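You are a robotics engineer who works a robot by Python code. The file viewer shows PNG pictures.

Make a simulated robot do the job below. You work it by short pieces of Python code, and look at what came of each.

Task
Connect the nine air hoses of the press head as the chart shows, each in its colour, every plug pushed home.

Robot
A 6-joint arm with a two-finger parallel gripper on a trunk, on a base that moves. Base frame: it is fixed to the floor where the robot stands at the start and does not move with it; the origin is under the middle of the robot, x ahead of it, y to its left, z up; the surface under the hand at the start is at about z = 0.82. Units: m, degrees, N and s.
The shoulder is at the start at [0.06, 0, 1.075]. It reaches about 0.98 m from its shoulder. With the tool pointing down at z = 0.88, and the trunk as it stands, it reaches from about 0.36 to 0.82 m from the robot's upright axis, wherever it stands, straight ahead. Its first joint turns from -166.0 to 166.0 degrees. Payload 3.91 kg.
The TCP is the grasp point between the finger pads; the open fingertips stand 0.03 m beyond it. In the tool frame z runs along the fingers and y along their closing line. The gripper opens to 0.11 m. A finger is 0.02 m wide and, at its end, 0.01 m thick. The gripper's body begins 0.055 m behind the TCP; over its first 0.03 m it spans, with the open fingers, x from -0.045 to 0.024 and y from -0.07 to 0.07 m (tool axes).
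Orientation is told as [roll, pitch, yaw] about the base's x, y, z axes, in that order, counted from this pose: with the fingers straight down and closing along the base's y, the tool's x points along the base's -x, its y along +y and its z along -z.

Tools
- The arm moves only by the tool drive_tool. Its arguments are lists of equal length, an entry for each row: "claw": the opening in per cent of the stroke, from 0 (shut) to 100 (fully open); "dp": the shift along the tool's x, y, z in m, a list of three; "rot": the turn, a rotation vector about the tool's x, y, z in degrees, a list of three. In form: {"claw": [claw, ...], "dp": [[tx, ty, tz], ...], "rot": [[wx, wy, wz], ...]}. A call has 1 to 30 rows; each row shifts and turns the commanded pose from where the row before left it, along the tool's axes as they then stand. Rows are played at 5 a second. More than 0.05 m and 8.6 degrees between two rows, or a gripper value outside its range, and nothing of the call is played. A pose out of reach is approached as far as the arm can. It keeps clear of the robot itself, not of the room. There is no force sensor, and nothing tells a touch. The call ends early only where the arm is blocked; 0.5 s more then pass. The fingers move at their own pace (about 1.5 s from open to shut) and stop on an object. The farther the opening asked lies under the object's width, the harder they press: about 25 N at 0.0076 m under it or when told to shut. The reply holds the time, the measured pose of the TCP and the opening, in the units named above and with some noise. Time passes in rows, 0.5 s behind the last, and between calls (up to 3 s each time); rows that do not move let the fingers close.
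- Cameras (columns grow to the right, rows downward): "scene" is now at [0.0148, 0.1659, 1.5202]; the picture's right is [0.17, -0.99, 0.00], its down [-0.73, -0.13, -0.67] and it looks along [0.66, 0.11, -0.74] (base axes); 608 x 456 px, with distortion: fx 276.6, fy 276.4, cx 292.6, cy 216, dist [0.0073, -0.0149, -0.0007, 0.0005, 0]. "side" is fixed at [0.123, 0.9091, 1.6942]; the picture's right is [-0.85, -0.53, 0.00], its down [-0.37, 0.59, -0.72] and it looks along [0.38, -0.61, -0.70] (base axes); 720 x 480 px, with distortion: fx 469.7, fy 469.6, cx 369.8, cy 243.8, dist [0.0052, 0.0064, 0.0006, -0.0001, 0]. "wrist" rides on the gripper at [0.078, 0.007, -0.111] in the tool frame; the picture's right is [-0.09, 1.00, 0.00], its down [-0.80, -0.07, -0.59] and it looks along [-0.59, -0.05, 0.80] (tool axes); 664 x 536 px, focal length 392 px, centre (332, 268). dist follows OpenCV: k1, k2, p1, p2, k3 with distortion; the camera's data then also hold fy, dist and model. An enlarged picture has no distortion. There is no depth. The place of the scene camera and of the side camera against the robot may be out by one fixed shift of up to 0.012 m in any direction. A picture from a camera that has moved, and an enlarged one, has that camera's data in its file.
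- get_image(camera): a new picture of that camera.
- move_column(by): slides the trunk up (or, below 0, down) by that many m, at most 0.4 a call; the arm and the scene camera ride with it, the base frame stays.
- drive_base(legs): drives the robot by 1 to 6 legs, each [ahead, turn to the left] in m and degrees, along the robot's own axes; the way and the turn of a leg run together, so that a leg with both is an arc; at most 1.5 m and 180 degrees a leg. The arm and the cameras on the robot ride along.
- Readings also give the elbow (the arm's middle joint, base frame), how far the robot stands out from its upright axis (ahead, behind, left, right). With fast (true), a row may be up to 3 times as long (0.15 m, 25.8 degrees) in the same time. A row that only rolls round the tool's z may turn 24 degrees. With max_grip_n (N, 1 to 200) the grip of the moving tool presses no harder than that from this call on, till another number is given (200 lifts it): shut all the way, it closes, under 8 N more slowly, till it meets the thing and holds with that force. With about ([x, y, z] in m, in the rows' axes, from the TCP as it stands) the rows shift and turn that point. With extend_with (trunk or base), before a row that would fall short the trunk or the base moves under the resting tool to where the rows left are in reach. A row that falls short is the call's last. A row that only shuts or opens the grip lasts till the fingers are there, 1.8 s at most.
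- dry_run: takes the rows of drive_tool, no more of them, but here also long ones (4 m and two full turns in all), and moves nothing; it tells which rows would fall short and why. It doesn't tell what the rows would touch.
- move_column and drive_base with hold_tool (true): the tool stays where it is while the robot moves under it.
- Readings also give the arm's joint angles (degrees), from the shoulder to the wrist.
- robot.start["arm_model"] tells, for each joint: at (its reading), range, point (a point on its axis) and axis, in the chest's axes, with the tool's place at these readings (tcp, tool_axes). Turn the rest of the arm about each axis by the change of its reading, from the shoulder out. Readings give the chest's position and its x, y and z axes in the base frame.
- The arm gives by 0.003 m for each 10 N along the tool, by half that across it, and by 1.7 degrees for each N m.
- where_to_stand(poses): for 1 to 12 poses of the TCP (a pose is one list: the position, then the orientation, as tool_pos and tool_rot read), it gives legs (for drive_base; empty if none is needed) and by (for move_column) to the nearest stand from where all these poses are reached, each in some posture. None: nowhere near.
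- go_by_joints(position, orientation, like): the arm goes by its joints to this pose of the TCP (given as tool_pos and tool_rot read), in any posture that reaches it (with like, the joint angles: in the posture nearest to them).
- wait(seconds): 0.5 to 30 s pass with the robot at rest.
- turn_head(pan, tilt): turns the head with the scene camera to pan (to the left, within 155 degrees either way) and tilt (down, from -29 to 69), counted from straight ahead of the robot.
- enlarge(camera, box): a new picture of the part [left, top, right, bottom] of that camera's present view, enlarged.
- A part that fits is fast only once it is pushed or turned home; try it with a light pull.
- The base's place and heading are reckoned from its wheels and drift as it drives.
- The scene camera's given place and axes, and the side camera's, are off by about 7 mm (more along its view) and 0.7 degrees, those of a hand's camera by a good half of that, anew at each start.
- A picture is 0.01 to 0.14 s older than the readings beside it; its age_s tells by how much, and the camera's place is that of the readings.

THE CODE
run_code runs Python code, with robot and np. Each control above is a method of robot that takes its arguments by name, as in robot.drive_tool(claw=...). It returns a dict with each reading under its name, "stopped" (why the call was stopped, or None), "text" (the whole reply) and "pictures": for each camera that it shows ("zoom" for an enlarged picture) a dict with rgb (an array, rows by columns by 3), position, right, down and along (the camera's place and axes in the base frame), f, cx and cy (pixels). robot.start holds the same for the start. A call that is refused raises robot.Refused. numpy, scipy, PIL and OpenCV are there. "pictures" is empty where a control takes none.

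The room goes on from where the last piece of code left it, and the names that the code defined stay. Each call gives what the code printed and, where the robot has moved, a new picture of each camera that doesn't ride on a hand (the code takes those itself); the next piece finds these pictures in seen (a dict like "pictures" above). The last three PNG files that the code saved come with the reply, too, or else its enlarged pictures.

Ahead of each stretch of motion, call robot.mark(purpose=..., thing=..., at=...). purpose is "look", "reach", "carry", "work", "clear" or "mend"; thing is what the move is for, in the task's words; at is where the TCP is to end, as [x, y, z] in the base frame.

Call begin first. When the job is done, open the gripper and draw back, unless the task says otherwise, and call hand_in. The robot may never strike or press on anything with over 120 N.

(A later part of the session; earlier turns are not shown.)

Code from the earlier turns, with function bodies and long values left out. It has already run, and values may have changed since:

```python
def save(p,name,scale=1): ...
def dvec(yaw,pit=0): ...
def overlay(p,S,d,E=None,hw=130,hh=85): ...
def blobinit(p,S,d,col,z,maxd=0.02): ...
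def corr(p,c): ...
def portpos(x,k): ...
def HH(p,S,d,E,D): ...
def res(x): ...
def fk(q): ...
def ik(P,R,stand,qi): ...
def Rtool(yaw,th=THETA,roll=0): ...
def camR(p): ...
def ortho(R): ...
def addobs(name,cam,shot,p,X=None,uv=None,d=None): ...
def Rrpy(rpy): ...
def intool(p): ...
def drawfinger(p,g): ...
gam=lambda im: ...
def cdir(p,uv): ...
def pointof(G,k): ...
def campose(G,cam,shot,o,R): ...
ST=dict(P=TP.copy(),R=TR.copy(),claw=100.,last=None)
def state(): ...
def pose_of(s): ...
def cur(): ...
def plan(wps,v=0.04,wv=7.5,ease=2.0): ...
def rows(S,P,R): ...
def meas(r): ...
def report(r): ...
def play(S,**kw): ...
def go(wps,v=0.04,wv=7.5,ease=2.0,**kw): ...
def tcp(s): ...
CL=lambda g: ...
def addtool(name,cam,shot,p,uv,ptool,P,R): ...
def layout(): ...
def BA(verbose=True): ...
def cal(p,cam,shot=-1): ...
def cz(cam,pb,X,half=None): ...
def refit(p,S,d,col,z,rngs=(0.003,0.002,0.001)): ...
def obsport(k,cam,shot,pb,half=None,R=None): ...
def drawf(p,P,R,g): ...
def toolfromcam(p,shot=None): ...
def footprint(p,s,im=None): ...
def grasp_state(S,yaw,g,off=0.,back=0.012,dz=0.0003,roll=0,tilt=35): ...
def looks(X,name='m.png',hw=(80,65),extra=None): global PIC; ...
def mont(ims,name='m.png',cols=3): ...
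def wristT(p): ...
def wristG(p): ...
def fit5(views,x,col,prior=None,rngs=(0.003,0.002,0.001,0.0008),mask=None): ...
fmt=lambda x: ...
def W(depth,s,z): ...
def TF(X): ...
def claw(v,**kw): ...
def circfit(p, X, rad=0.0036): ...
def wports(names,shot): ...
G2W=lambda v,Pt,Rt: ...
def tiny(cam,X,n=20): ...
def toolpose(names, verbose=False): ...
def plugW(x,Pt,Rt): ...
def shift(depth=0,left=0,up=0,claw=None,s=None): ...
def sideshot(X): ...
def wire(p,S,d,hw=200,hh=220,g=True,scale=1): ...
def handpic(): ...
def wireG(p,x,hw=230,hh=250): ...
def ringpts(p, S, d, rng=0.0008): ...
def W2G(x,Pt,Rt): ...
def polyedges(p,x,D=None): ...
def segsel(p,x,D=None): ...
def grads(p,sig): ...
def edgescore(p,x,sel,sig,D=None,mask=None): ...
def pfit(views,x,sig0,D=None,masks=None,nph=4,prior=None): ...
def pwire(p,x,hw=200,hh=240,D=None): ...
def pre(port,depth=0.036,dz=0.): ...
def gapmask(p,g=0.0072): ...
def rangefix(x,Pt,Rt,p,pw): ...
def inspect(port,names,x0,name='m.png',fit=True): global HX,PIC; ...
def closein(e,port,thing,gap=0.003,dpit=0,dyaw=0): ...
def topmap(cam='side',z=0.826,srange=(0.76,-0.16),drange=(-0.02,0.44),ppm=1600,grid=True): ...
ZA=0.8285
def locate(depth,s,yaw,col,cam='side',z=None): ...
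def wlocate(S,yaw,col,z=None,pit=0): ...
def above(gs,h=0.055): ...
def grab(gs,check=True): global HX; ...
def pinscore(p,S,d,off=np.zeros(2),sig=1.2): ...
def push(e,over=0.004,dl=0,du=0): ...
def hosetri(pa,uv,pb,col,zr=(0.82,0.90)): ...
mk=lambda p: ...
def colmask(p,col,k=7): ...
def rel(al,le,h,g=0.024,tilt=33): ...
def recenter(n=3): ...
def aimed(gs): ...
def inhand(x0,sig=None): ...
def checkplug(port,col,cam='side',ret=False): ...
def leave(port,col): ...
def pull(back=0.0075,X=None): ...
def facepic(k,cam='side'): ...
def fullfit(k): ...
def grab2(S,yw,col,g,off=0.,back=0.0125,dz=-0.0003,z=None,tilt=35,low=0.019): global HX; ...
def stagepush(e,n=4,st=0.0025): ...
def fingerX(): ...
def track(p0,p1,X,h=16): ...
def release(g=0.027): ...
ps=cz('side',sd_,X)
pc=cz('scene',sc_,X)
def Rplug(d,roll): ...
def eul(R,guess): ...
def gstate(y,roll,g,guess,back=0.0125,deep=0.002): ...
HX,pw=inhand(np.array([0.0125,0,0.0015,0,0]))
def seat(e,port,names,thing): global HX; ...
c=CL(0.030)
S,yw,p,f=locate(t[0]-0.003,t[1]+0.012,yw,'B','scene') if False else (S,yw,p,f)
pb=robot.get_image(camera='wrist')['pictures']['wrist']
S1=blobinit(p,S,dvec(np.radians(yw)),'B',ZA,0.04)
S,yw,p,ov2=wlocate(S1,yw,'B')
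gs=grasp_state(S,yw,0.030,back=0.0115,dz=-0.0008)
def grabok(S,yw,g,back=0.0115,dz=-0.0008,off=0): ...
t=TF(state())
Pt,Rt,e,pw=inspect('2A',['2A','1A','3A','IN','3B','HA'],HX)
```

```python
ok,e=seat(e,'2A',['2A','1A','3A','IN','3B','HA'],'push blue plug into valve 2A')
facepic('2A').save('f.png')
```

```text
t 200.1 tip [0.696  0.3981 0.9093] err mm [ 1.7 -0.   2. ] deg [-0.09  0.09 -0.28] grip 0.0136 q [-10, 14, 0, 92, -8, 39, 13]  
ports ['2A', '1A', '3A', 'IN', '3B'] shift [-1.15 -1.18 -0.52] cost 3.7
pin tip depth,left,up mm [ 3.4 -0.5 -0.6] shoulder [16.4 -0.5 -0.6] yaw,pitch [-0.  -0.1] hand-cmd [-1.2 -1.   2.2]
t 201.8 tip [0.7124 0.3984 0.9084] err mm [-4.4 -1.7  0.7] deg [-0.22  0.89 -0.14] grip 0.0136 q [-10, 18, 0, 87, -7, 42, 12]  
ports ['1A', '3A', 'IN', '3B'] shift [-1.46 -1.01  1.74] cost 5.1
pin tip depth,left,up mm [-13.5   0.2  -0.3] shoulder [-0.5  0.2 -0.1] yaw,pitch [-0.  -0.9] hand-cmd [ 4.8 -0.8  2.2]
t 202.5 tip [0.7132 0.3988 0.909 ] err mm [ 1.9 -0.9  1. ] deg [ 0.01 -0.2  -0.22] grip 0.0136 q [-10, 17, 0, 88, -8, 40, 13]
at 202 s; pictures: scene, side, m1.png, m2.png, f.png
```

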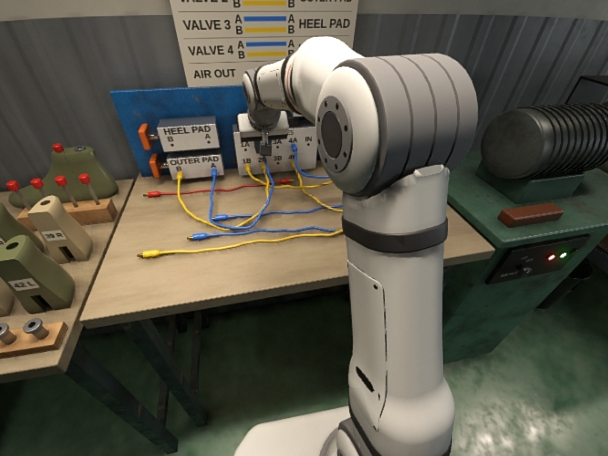

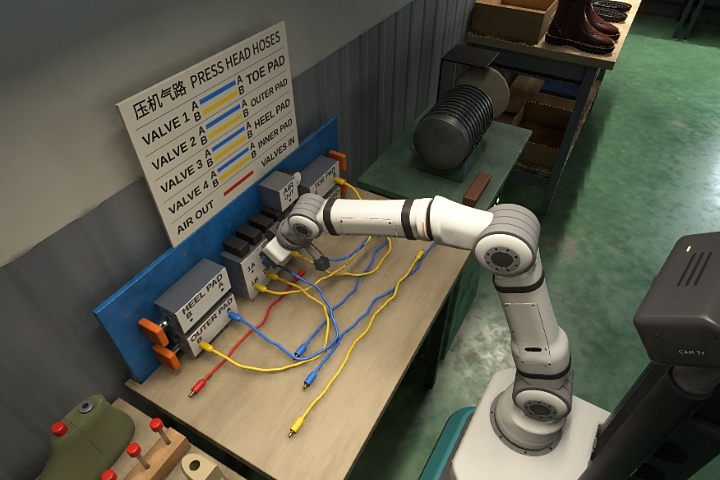

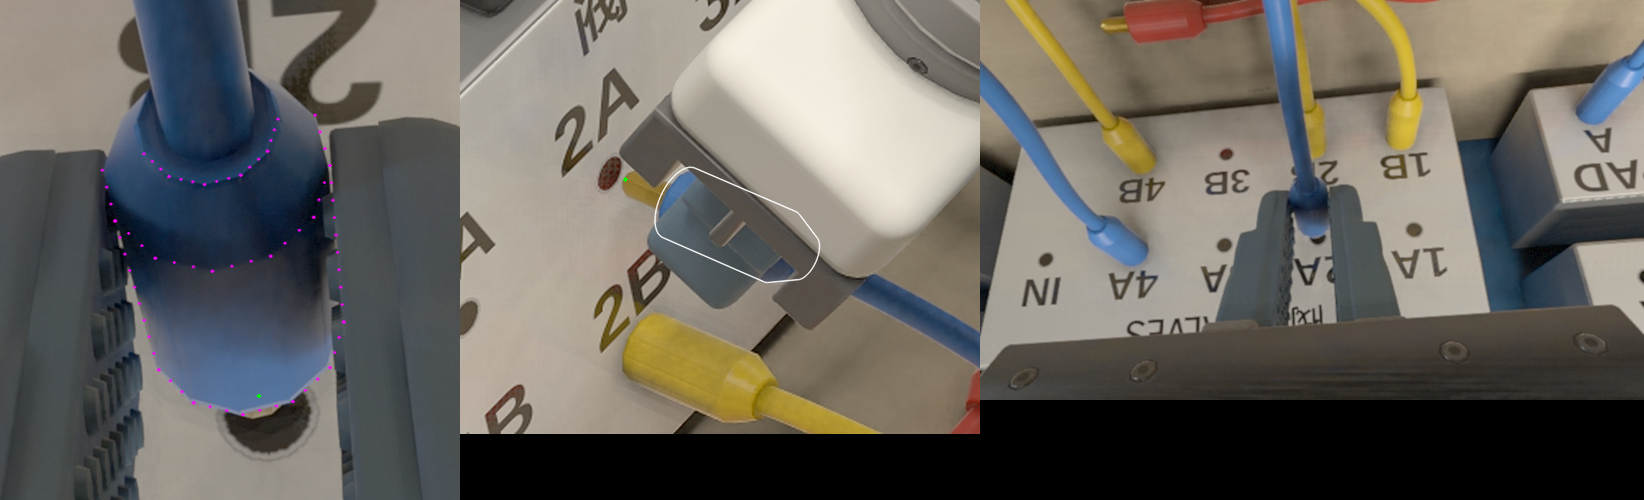

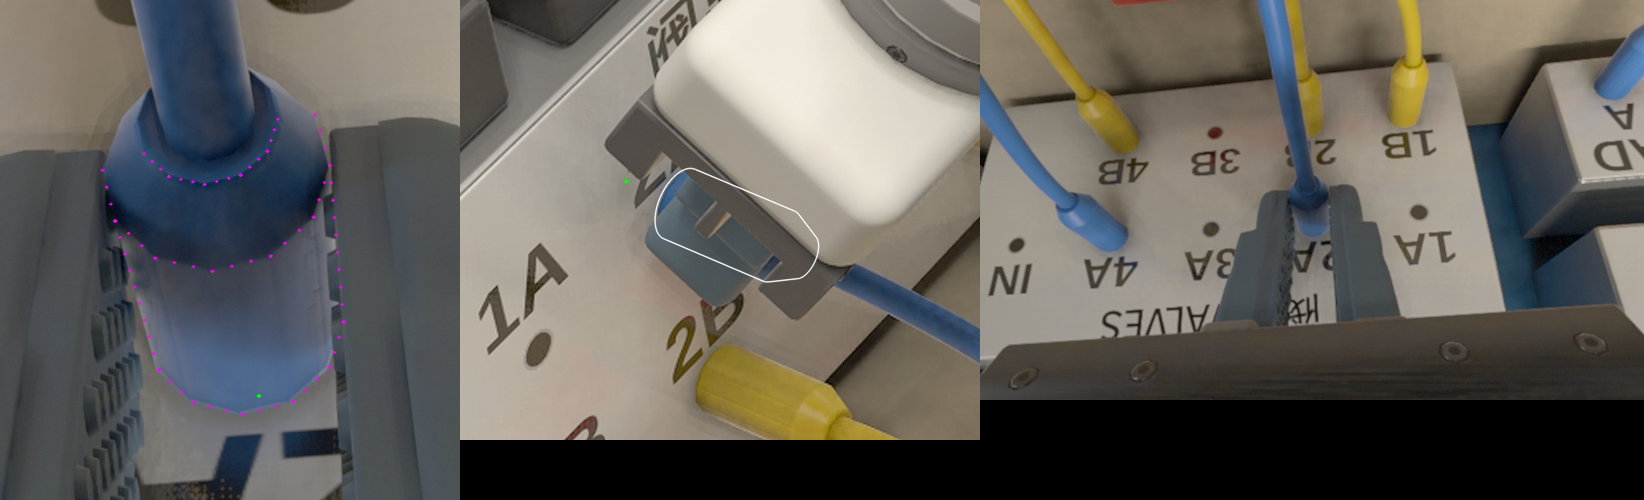

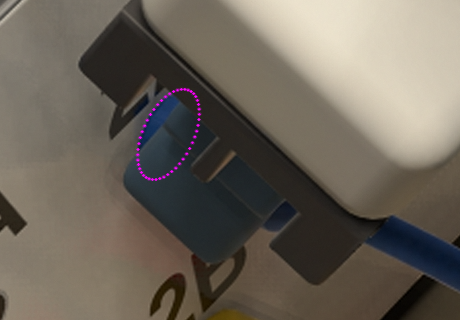

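```python
print(state(), cur())
```

```text
[0.7112 0.3998 0.9079] [ 0.7112  0.3998  0.9079  3.6232 35.      0.      0.    ]
at 202 s; pictures: none, as the robot has not moved
```

```python
save(topmap(),'top.png')
sd=robot.get_image(camera='side')['pictures']['side'];save(sd,'side.png',2)
sc=robot.get_image(camera='scene')['pictures']['scene'];save(sc,'scene.png',2)
```

```text
at 202 s; pictures: top.png, side.png, scene.png
```

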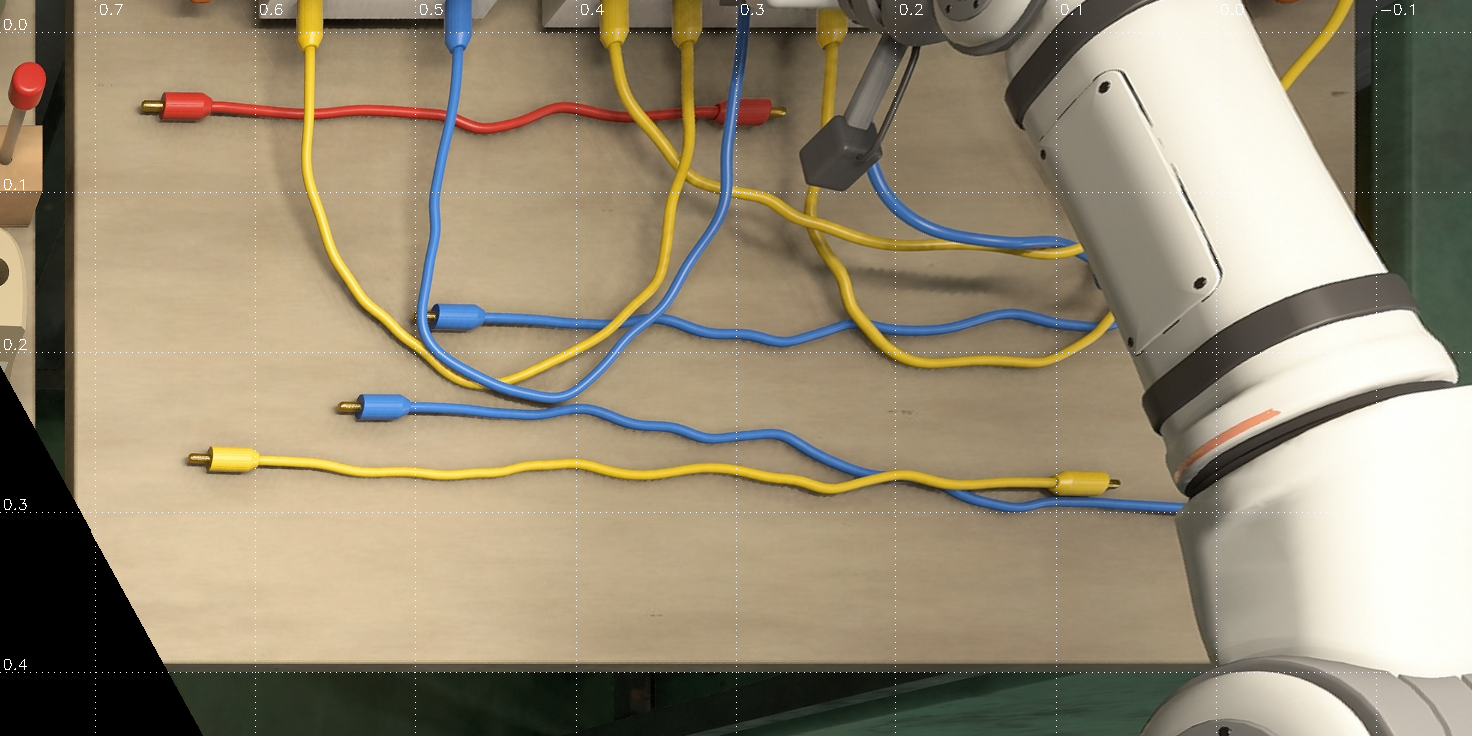

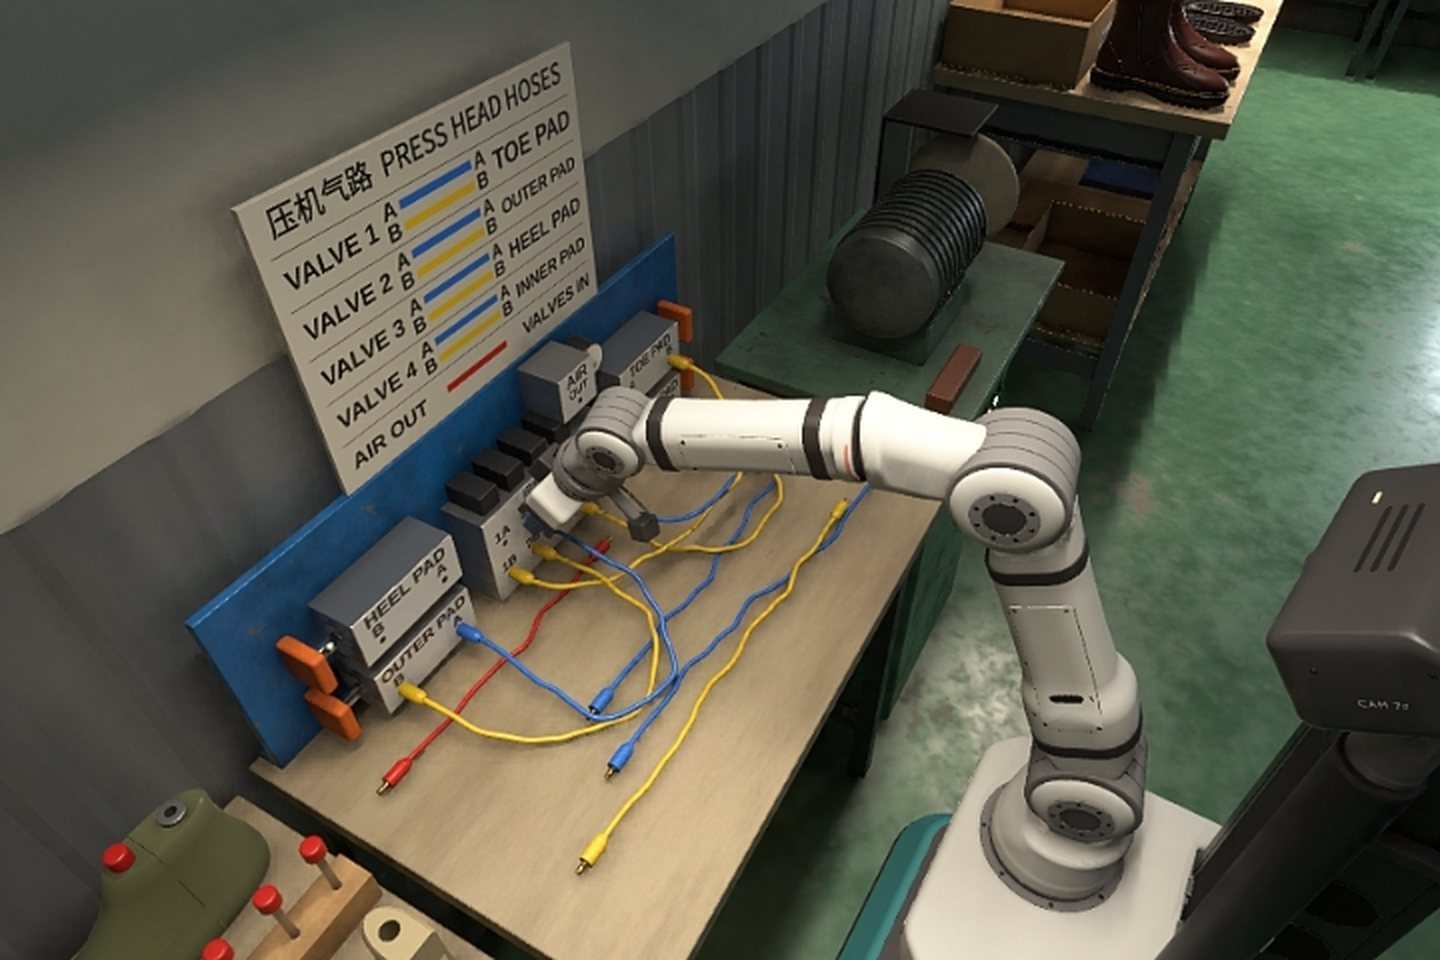

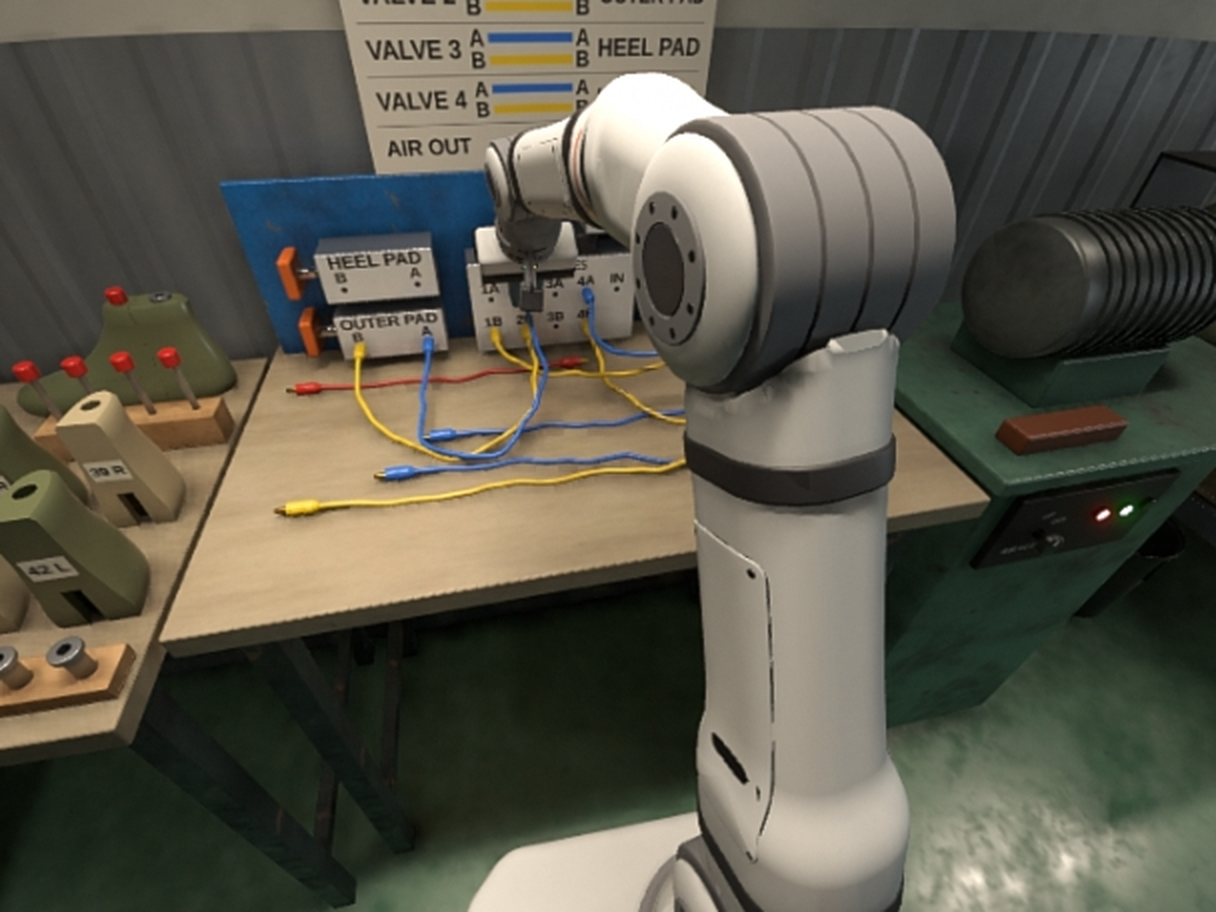

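```python
S,yw,p,f=locate(0.267,0.617,91,'Y')
gs=grasp_state(S,yw,0.04)
leave('valve 2A','blue')
robot.mark(purpose='reach',thing='yellow hose, plug for heel pad B',at=tcp(gs))
go([shift(0.012,0,0.025),shift(0.05,0.01,0.07),[*W(0.16,0.48,0.965),45,35,0,CL(0.036)],[*W(0.25,0.59,0.905),82,35,0,CL(0.04)],above(gs,0.04)],v=0.042,ease=2.5)
S,yw,p,ov=wlocate(S,yw,'Y');gs=grasp_state(S,yw,0.04)
mont([footprint(p,gs),ov,checkplug('2A','B')],'m.png')
```

```text
located [0.2672 0.6307 0.8285] 91.8
t 203.4 tip [0.7122 0.3992 0.9087] err mm [ 0.9 -0.5  0.7] deg [ 0.01 -0.2  -0.22] grip 0.0271 q [-10, 17, 0, 89, -8, 40, 13]  
t 207.3 tip [0.4423 0.6486 0.8679] err mm [ 1.4  0.9 -0.8] deg [-0.5  -0.1  -0.32] grip 0.0397 q [-30, 7, 0, 108, 38, 53, -80]  
wrist: moved by [-0.1 -2.7 -0.4] yaw 91.7 -1.92 | free fit z 0.8253 pitch 0.2 -2.15
hand-cmd [ 1.6  0.3 -2.3]
2A gap at shoulder -0.2 mm (score 2.61)
at 207 s; pictures: scene, side, m.png
```

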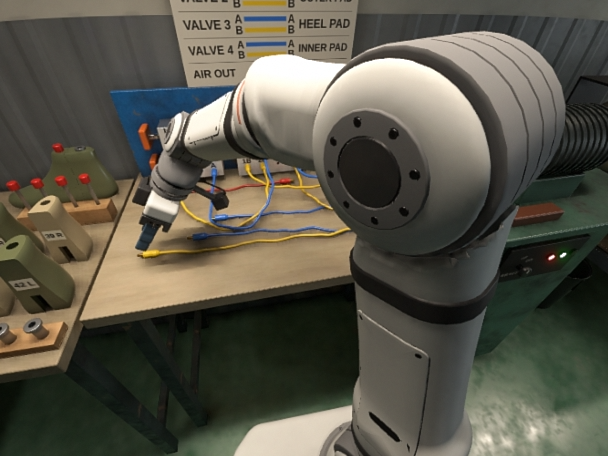

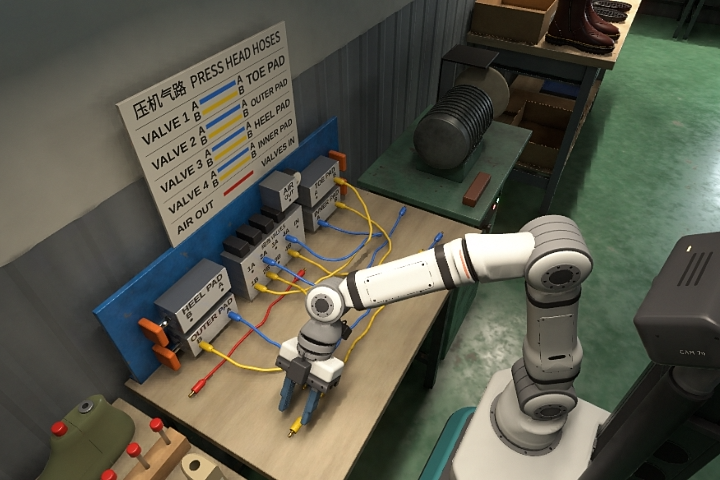

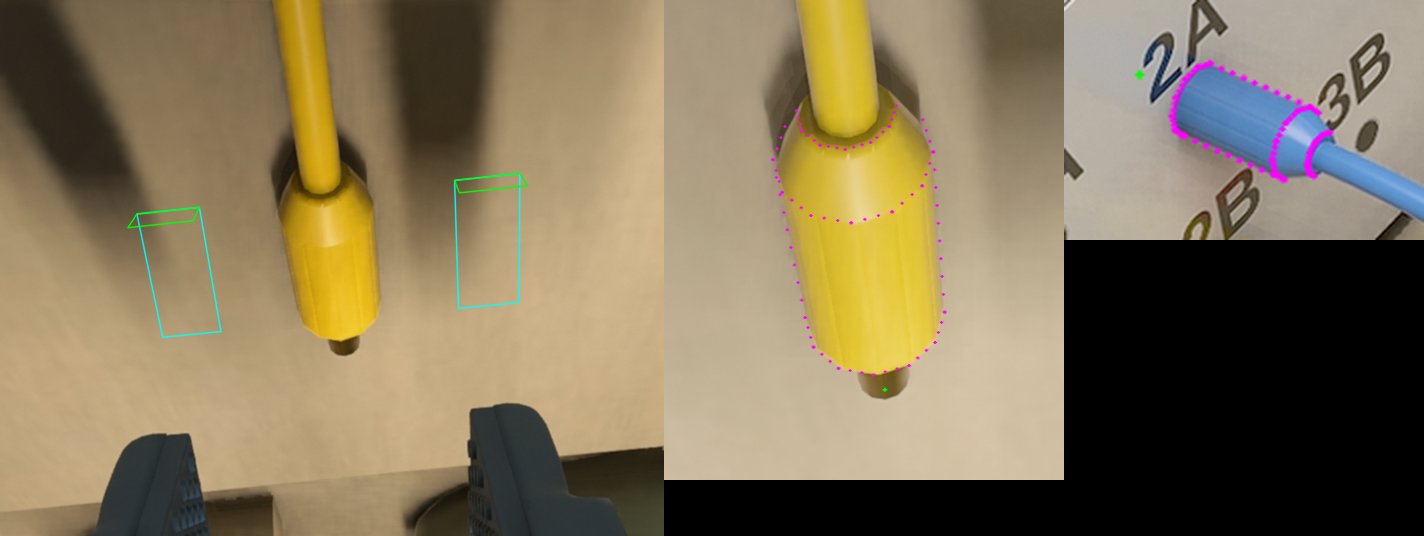

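```python
S,yw,p,ov=wlocate(S,yw,'Y')
print(TF(S))
grabok(S,yw,0.04,dz=-0.0008)
```

```text
wrist: moved by [ 0.  0. -0.] yaw 91.7 -1.93 | free fit z 0.8253 pitch 0.2 -2.17
hand-cmd [ 1.6  0.3 -2.3]
[0.2675 0.628  0.828 ]
aim offset [ 1.6  0.3 -2.3]
t 208.6 tip [0.4401 0.6454 0.827 ] err mm [ 0.9  0.1 -0.1] deg [-0.3  -0.17 -0.47] grip 0.0397 q [-30, 9, 0, 112, 42, 48, -86]  
t 209.6 tip [0.4401 0.6463 0.8272] err mm [1.  1.1 0.1] deg [-0.4  -0.09 -0.32] grip 0.0136 q [-30, 9, 0, 112, 42, 48, -86]  
in hand [13.4  0.3  0.2  0.5  0. ] -1.11
at 210 s; pictures: scene, side, m0.png
```

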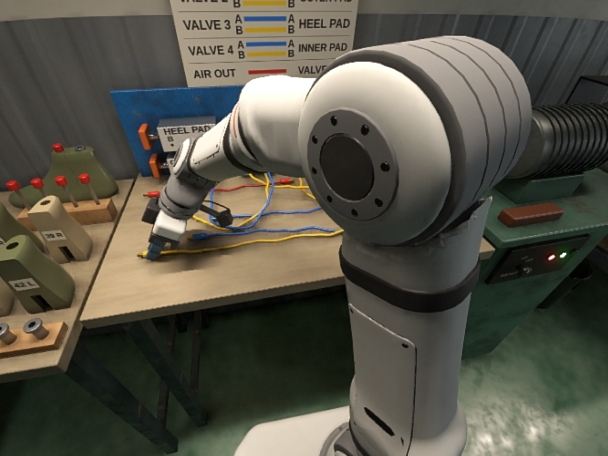

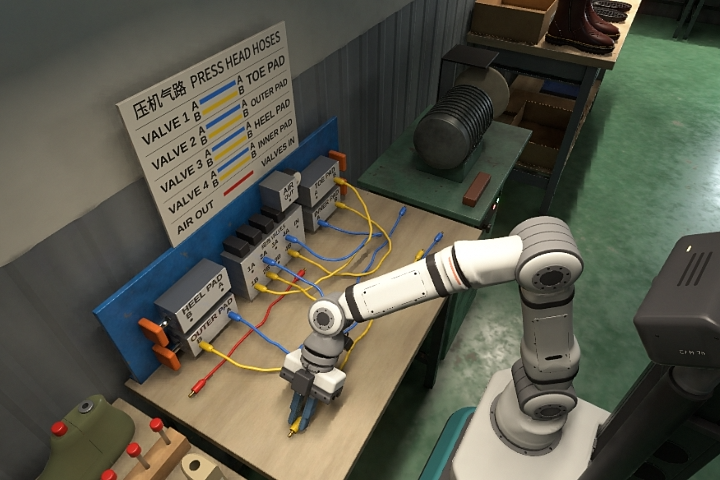

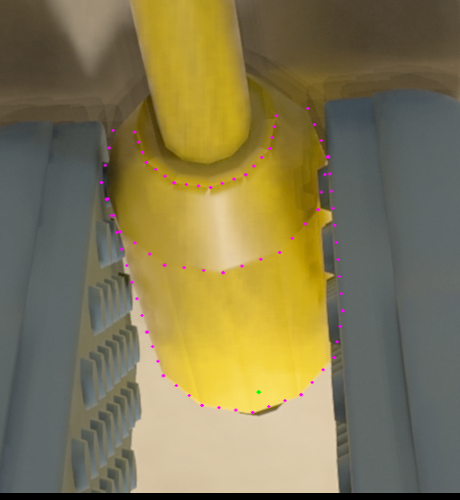

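```python
P='HB'
robot.mark(purpose='carry',thing='yellow hose, plug for heel pad B',at=tcp(np.array(pre(P,0.037))))
c=cur()
go([above(c,0.04),[*W(0.315,0.665,0.97),88,35,0,0],[*W(0.31,0.70,1.05),72,35,0,0],[*W(0.19,0.665,1.03),38,35,0,0],[*W(0.11,0.605,0.97),12,35,0,0],pre(P,0.072,0.004),pre(P,0.054),pre(P,0.037)],v=0.036,ease=2.5)
Pt,Rt,e,pw=inspect(P,['HB','HA'],HX)
save(topmap(),'top.png')
```

```text
t 214.4 tip [0.6762 0.6214 0.9386] err mm [ 2.8 -0.7  0.4] deg [-0.17  0.09  0.16] grip 0.0137 q [-33, 25, 0, 72, -22, 55, 39]  
in hand [13.4  0.2  0.2  0.5  0.1] -1.15
ports ['HB', 'HA'] shift [-0.34 -0.68  0.23] cost 0.9
side view: score -0.00 range -6.5 mm, across +1.50 mm [7.5 0.5 2.9 0.5 0.1]
side view not used
pin tip depth,left,up mm [ 7.7 -0.4  1.4] shoulder [20.7 -0.5  1.3] yaw,pitch [0.5 0.1] hand-cmd [-2.9 -0.7  1.1]
at 214 s; pictures: scene, side, m.png, top.png
```

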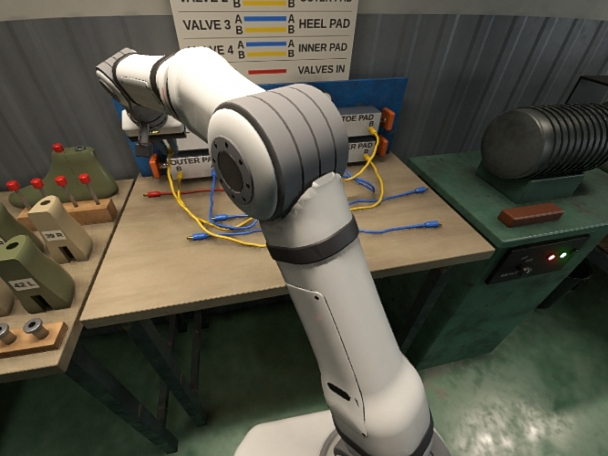

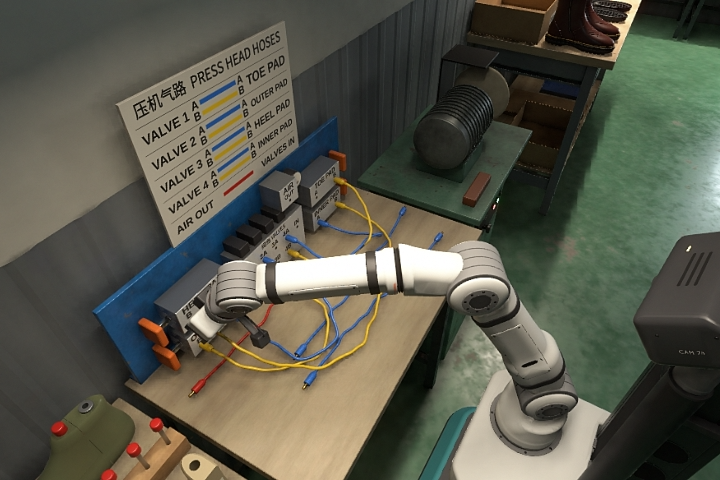

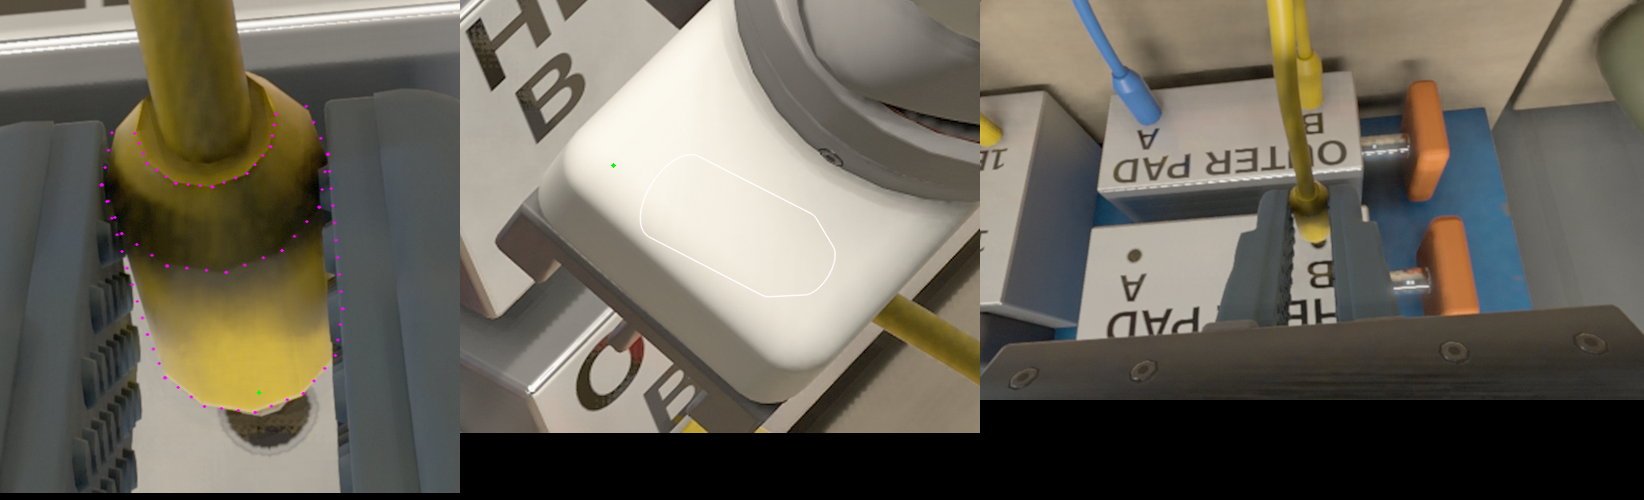

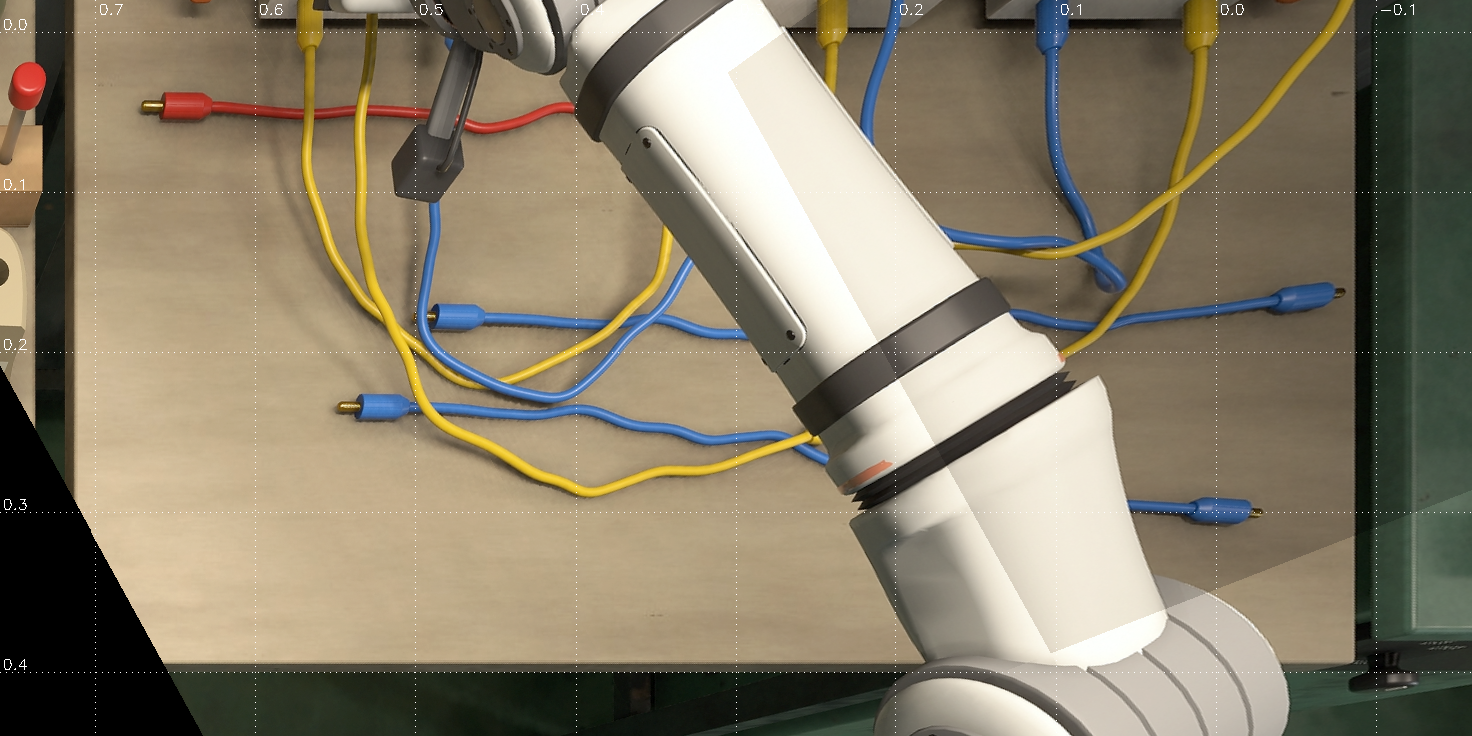

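```python
ok,e=seat(e,'HB',['HB','HA'],'yellow plug into heel pad B');print(ok,e)
sd=robot.get_image(camera='side')['pictures']['side']
p=cz('side',sd,W(0.25,0.2,0.83),(90,60));save(p,'z.png')
```

```text
t 215.2 tip [0.6787 0.6232 0.9373] err mm [1.6 0.5 0.4] deg [-0.17  0.09  0.16] grip 0.0137 q [-33, 26, 0, 71, -21, 55, 39]  
ports ['HB', 'HA'] shift [ 0.28 -1.43  1.39] cost 3.6
pin tip depth,left,up mm [4.7 0.4 0.2] shoulder [17.7  0.3  0.2] yaw,pitch [0.5 0. ] hand-cmd [-2.2 -0.3  1.3]
t 216.8 tip [0.6969 0.6228 0.9371] err mm [-4.1 -1.   0.6] deg [-0.13  0.79 -0.18] grip 0.0137 q [-32, 28, 0, 66, -20, 56, 37]  
ports ['HA'] shift [-0.5  -2.5  -0.13] cost 3.8
pin tip depth,left,up mm [-12.9  -0.4   0. ] shoulder [ 0.1 -0.5  0.1] yaw,pitch [ 0.4 -0.5] hand-cmd [ 4.4 -0.7  1.6]
t 217.4 tip [0.697 0.623 0.937] err mm [ 1.8 -0.5  0.4] deg [-0.02  0.3  -0.02] grip 0.0136 q [-32, 28, 0, 67, -20, 56, 37]  
True [-0.0129 -0.0004  0.    ]
at 217 s; pictures: scene, side, m1.png, m2.png, z.png
```

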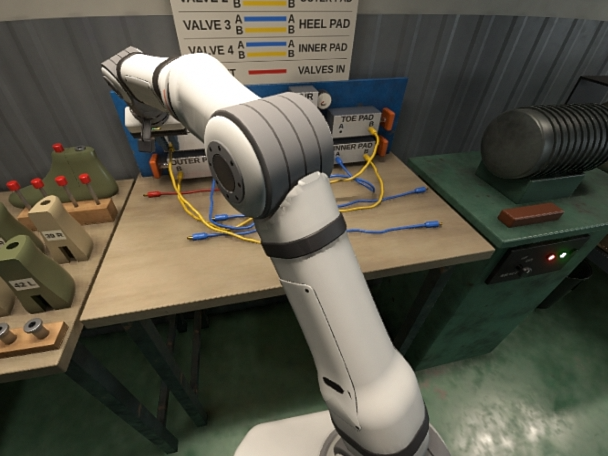

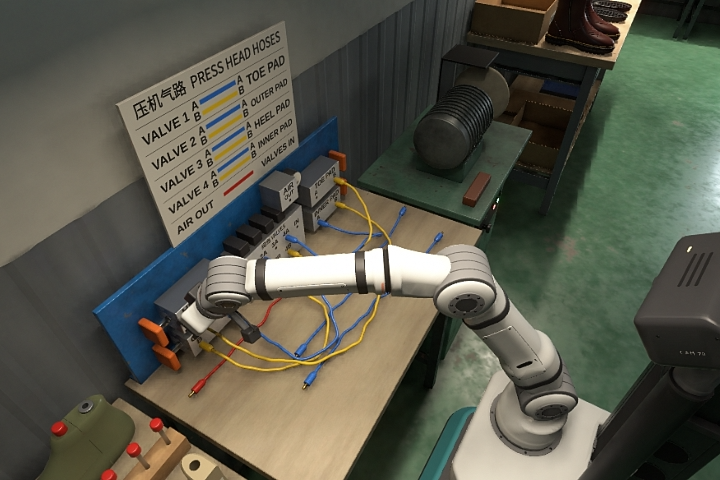

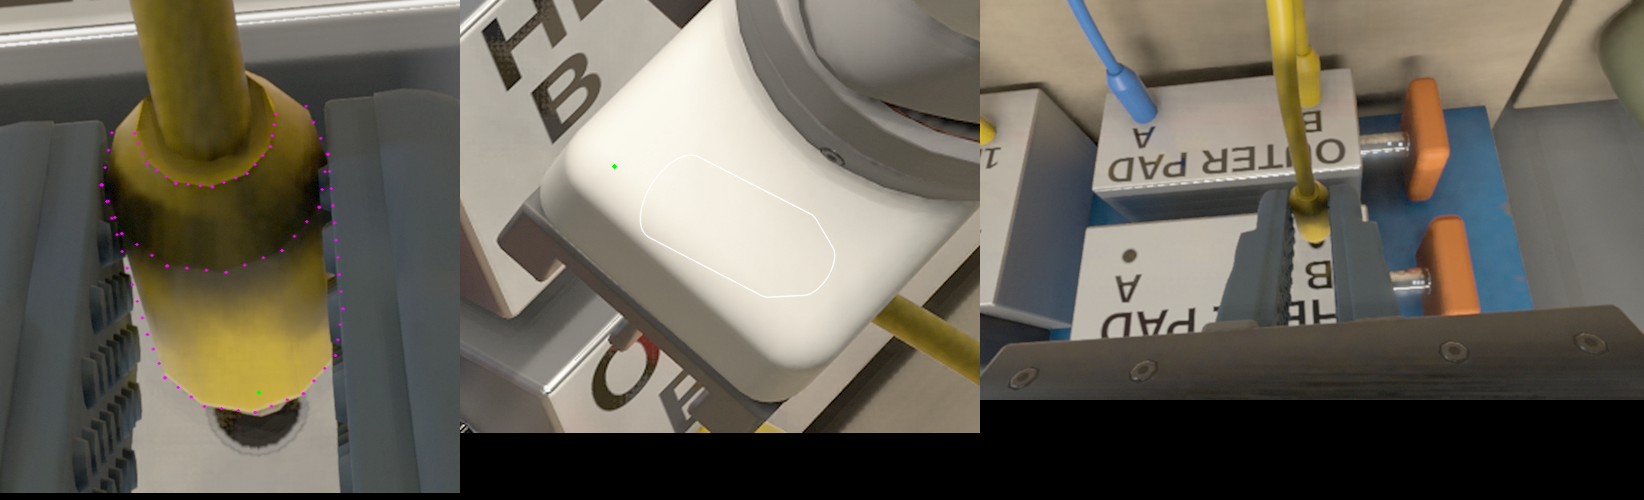

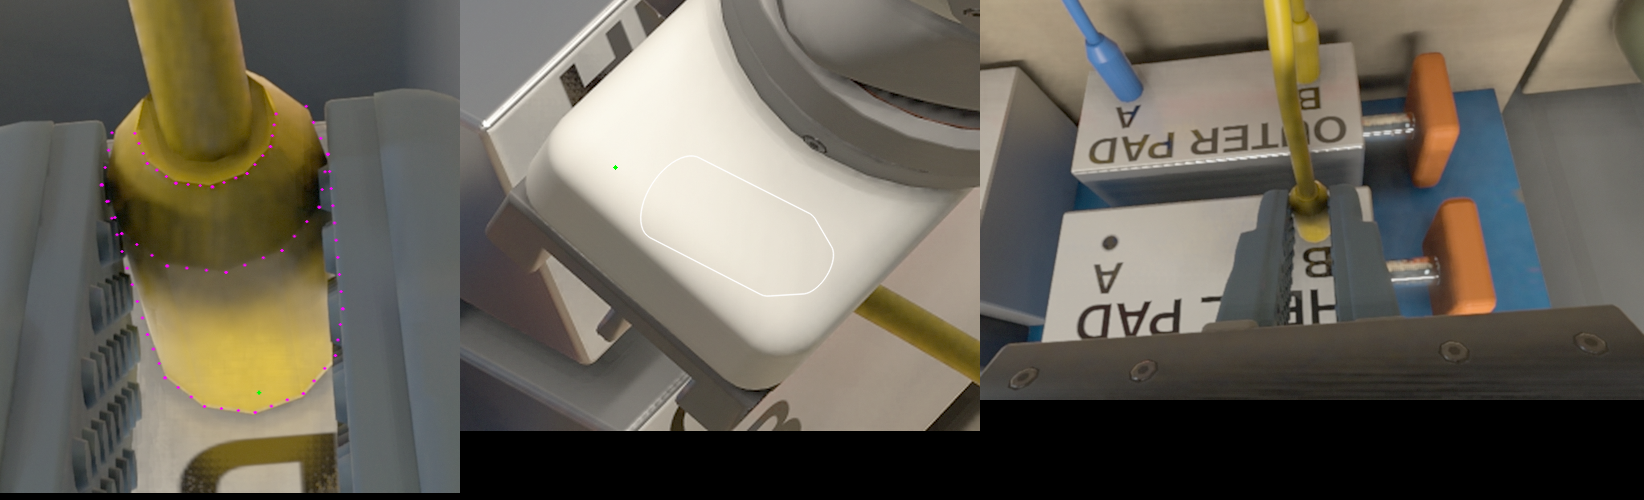

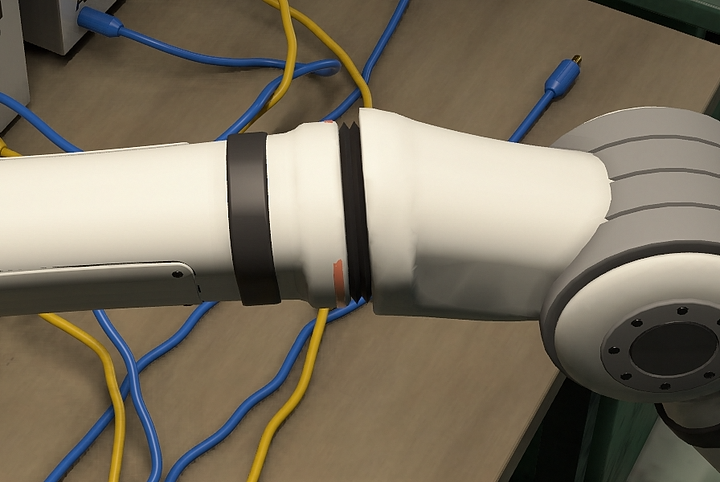

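```python
leave('heel pad B','yellow')
est=W(0.235,0.19,ZA);gs=grasp_state(est,-72,0.034)
robot.mark(purpose='reach',thing='yellow hose, plug for valve 3B',at=tcp(gs))
go([shift(0.012,0,0.025),shift(0.055,-0.01,0.06),[*W(0.15,0.42,0.99),-25,35,0,CL(0.03)],[*W(0.22,0.26,0.935),-62,35,0,CL(0.034)],above(gs,0.07)],v=0.042,ease=2.5)
pb=robot.get_image(camera='wrist')['pictures']['wrist']
mont([pb['rgb'],checkplug('HB','Y')],'m.png');save(topmap(),'top.png')
```

```text
t 218.4 tip [0.6975 0.6229 0.9373] err mm [ 2.1 -0.6  0.6] deg [ 0.   -0.    0.08] grip 0.0265 q [-32, 28, 0, 67, -20, 55, 37]  
t 222.1 tip [0.4934 0.232  0.8988] err mm [-3.2 -1.5  0. ] deg [ 0.07  0.11 -0.16] grip 0.0344 q [-10, -1, 0, 112, -38, 69, 97]  
HB gap at shoulder 0.4 mm (score 2.77)
at 222 s; pictures: scene, side, m.png, top.png
```

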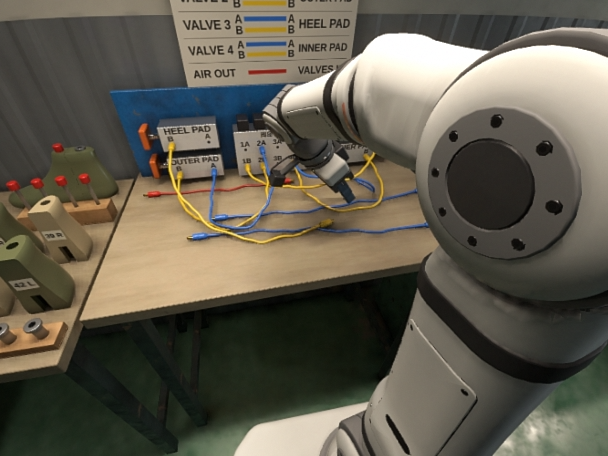

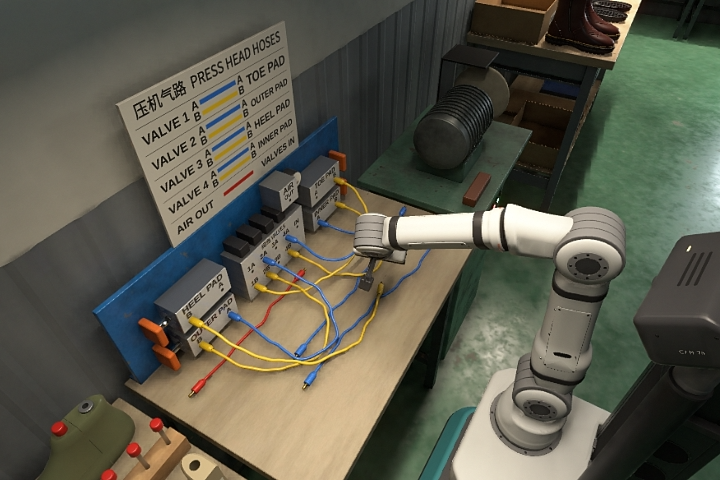

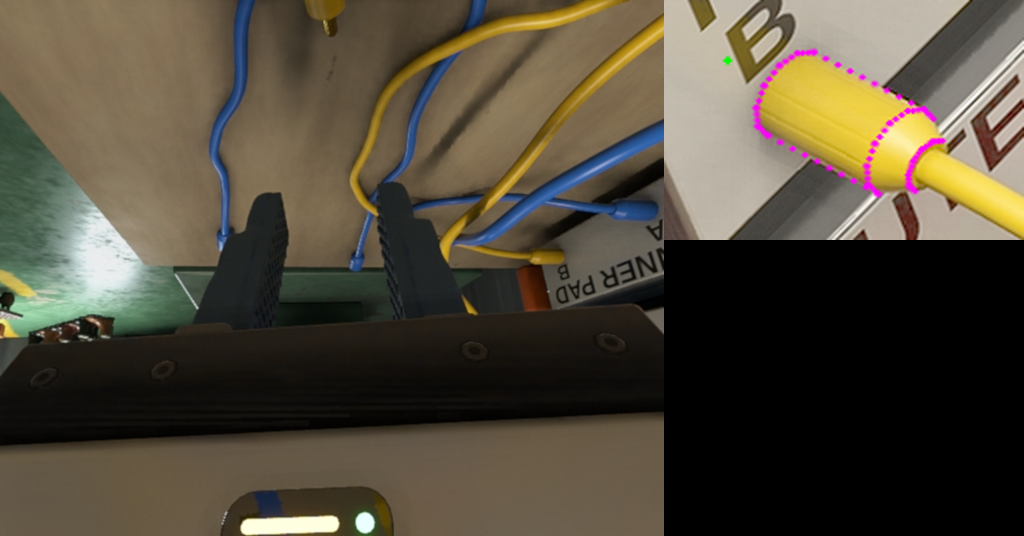

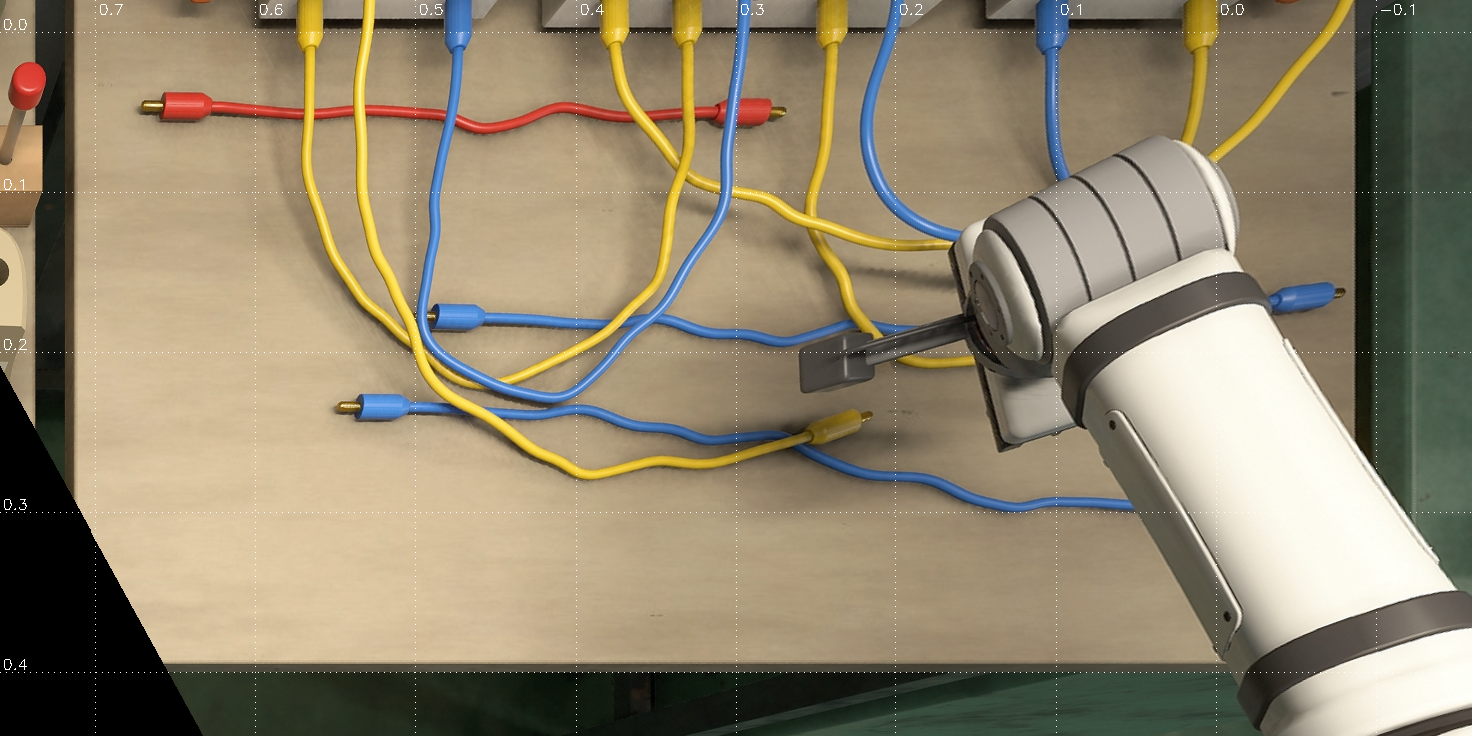

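```python
S,yw,p,f=locate(0.247,0.238,-68,'Y')
sd=robot.get_image(camera='side')['pictures']['side'];ps=cz('side',sd,S)
gs=grasp_state(S,yw,0.022,off=0.002)
sc=robot.get_image(camera='scene')['pictures']['scene'];pc=cz('scene',sc,S)
mont([footprint(ps,gs),footprint(pc,gs)],'m.png',2)
mont([checkplug(k,c) for k,c in[('HB','Y'),('OB','Y'),('OA','B')]]+[facepic(k) for k in('HB','OB','OA')],'m1.png',3)
```

```text
Traceback (most recent call last):
  File "code102", line 1, in <module>
    S,yw,p,f=locate(0.247,0.238,-68,'Y')
             ~~~~~~^^^^^^^^^^^^^^^^^^^^^
  File "code42", line 6, in locate
    p=cz(cam,pb,C);f=fitflat(p,C+0.013*d,d,col,z);f=refit(p,f[0],f[1],col,z)
                                                            ~^^^
TypeError: 'NoneType' object is not subscriptable
at 222 s; pictures: 1185_zoom.png
```

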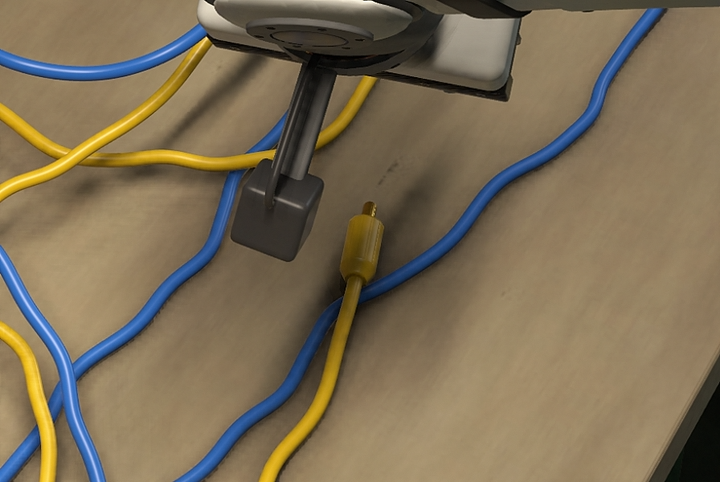

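```python
sd=robot.get_image(camera='side')['pictures']['side'];C=W(0.247,0.238,ZA);ps=cz('side',sd,C)
sc=robot.get_image(camera='scene')['pictures']['scene'];pc=cz('scene',sc,C)
best=None
for yaw in(-72,-66,-60):
  for dd in(-0.002,0,0.002):
    d=dvec(np.radians(yaw));x0=np.r_[W(0.247+dd,0.238,ZA)+0.012*d,np.radians(yaw),0]
    y,fv=pfit([ps],x0,[.004,.004,.0005,.1,.05],nph=1)
    if best is None or fv<best[1]: best=(y,fv)
y,fv=best;print(TF(y[:3]),np.degrees(y[3:5]),fv)
S=y[:3];yw=np.degrees(y[3]);gs=grasp_state(S,yw,0.022,off=0.002)
mont([pwire(ps,y),footprint(ps,gs),footprint(pc,gs)],'m.png',3)
mont([checkplug(k,c) for k,c in[('HB','Y'),('OB','Y'),('OA','B')]]+[facepic(k) for k in('HB','OB','OA')],'m1.png',3)
```

```text
[0.2446 0.2304 0.8284] [-67.4244  -3.6892] -2.475389649741468
HB gap at shoulder 0.4 mm (score 2.78)
OB gap at shoulder -0.4 mm (score 2.62)
OA gap at shoulder -0.2 mm (score 2.60)
at 222 s; pictures: m.png, m1.png
```

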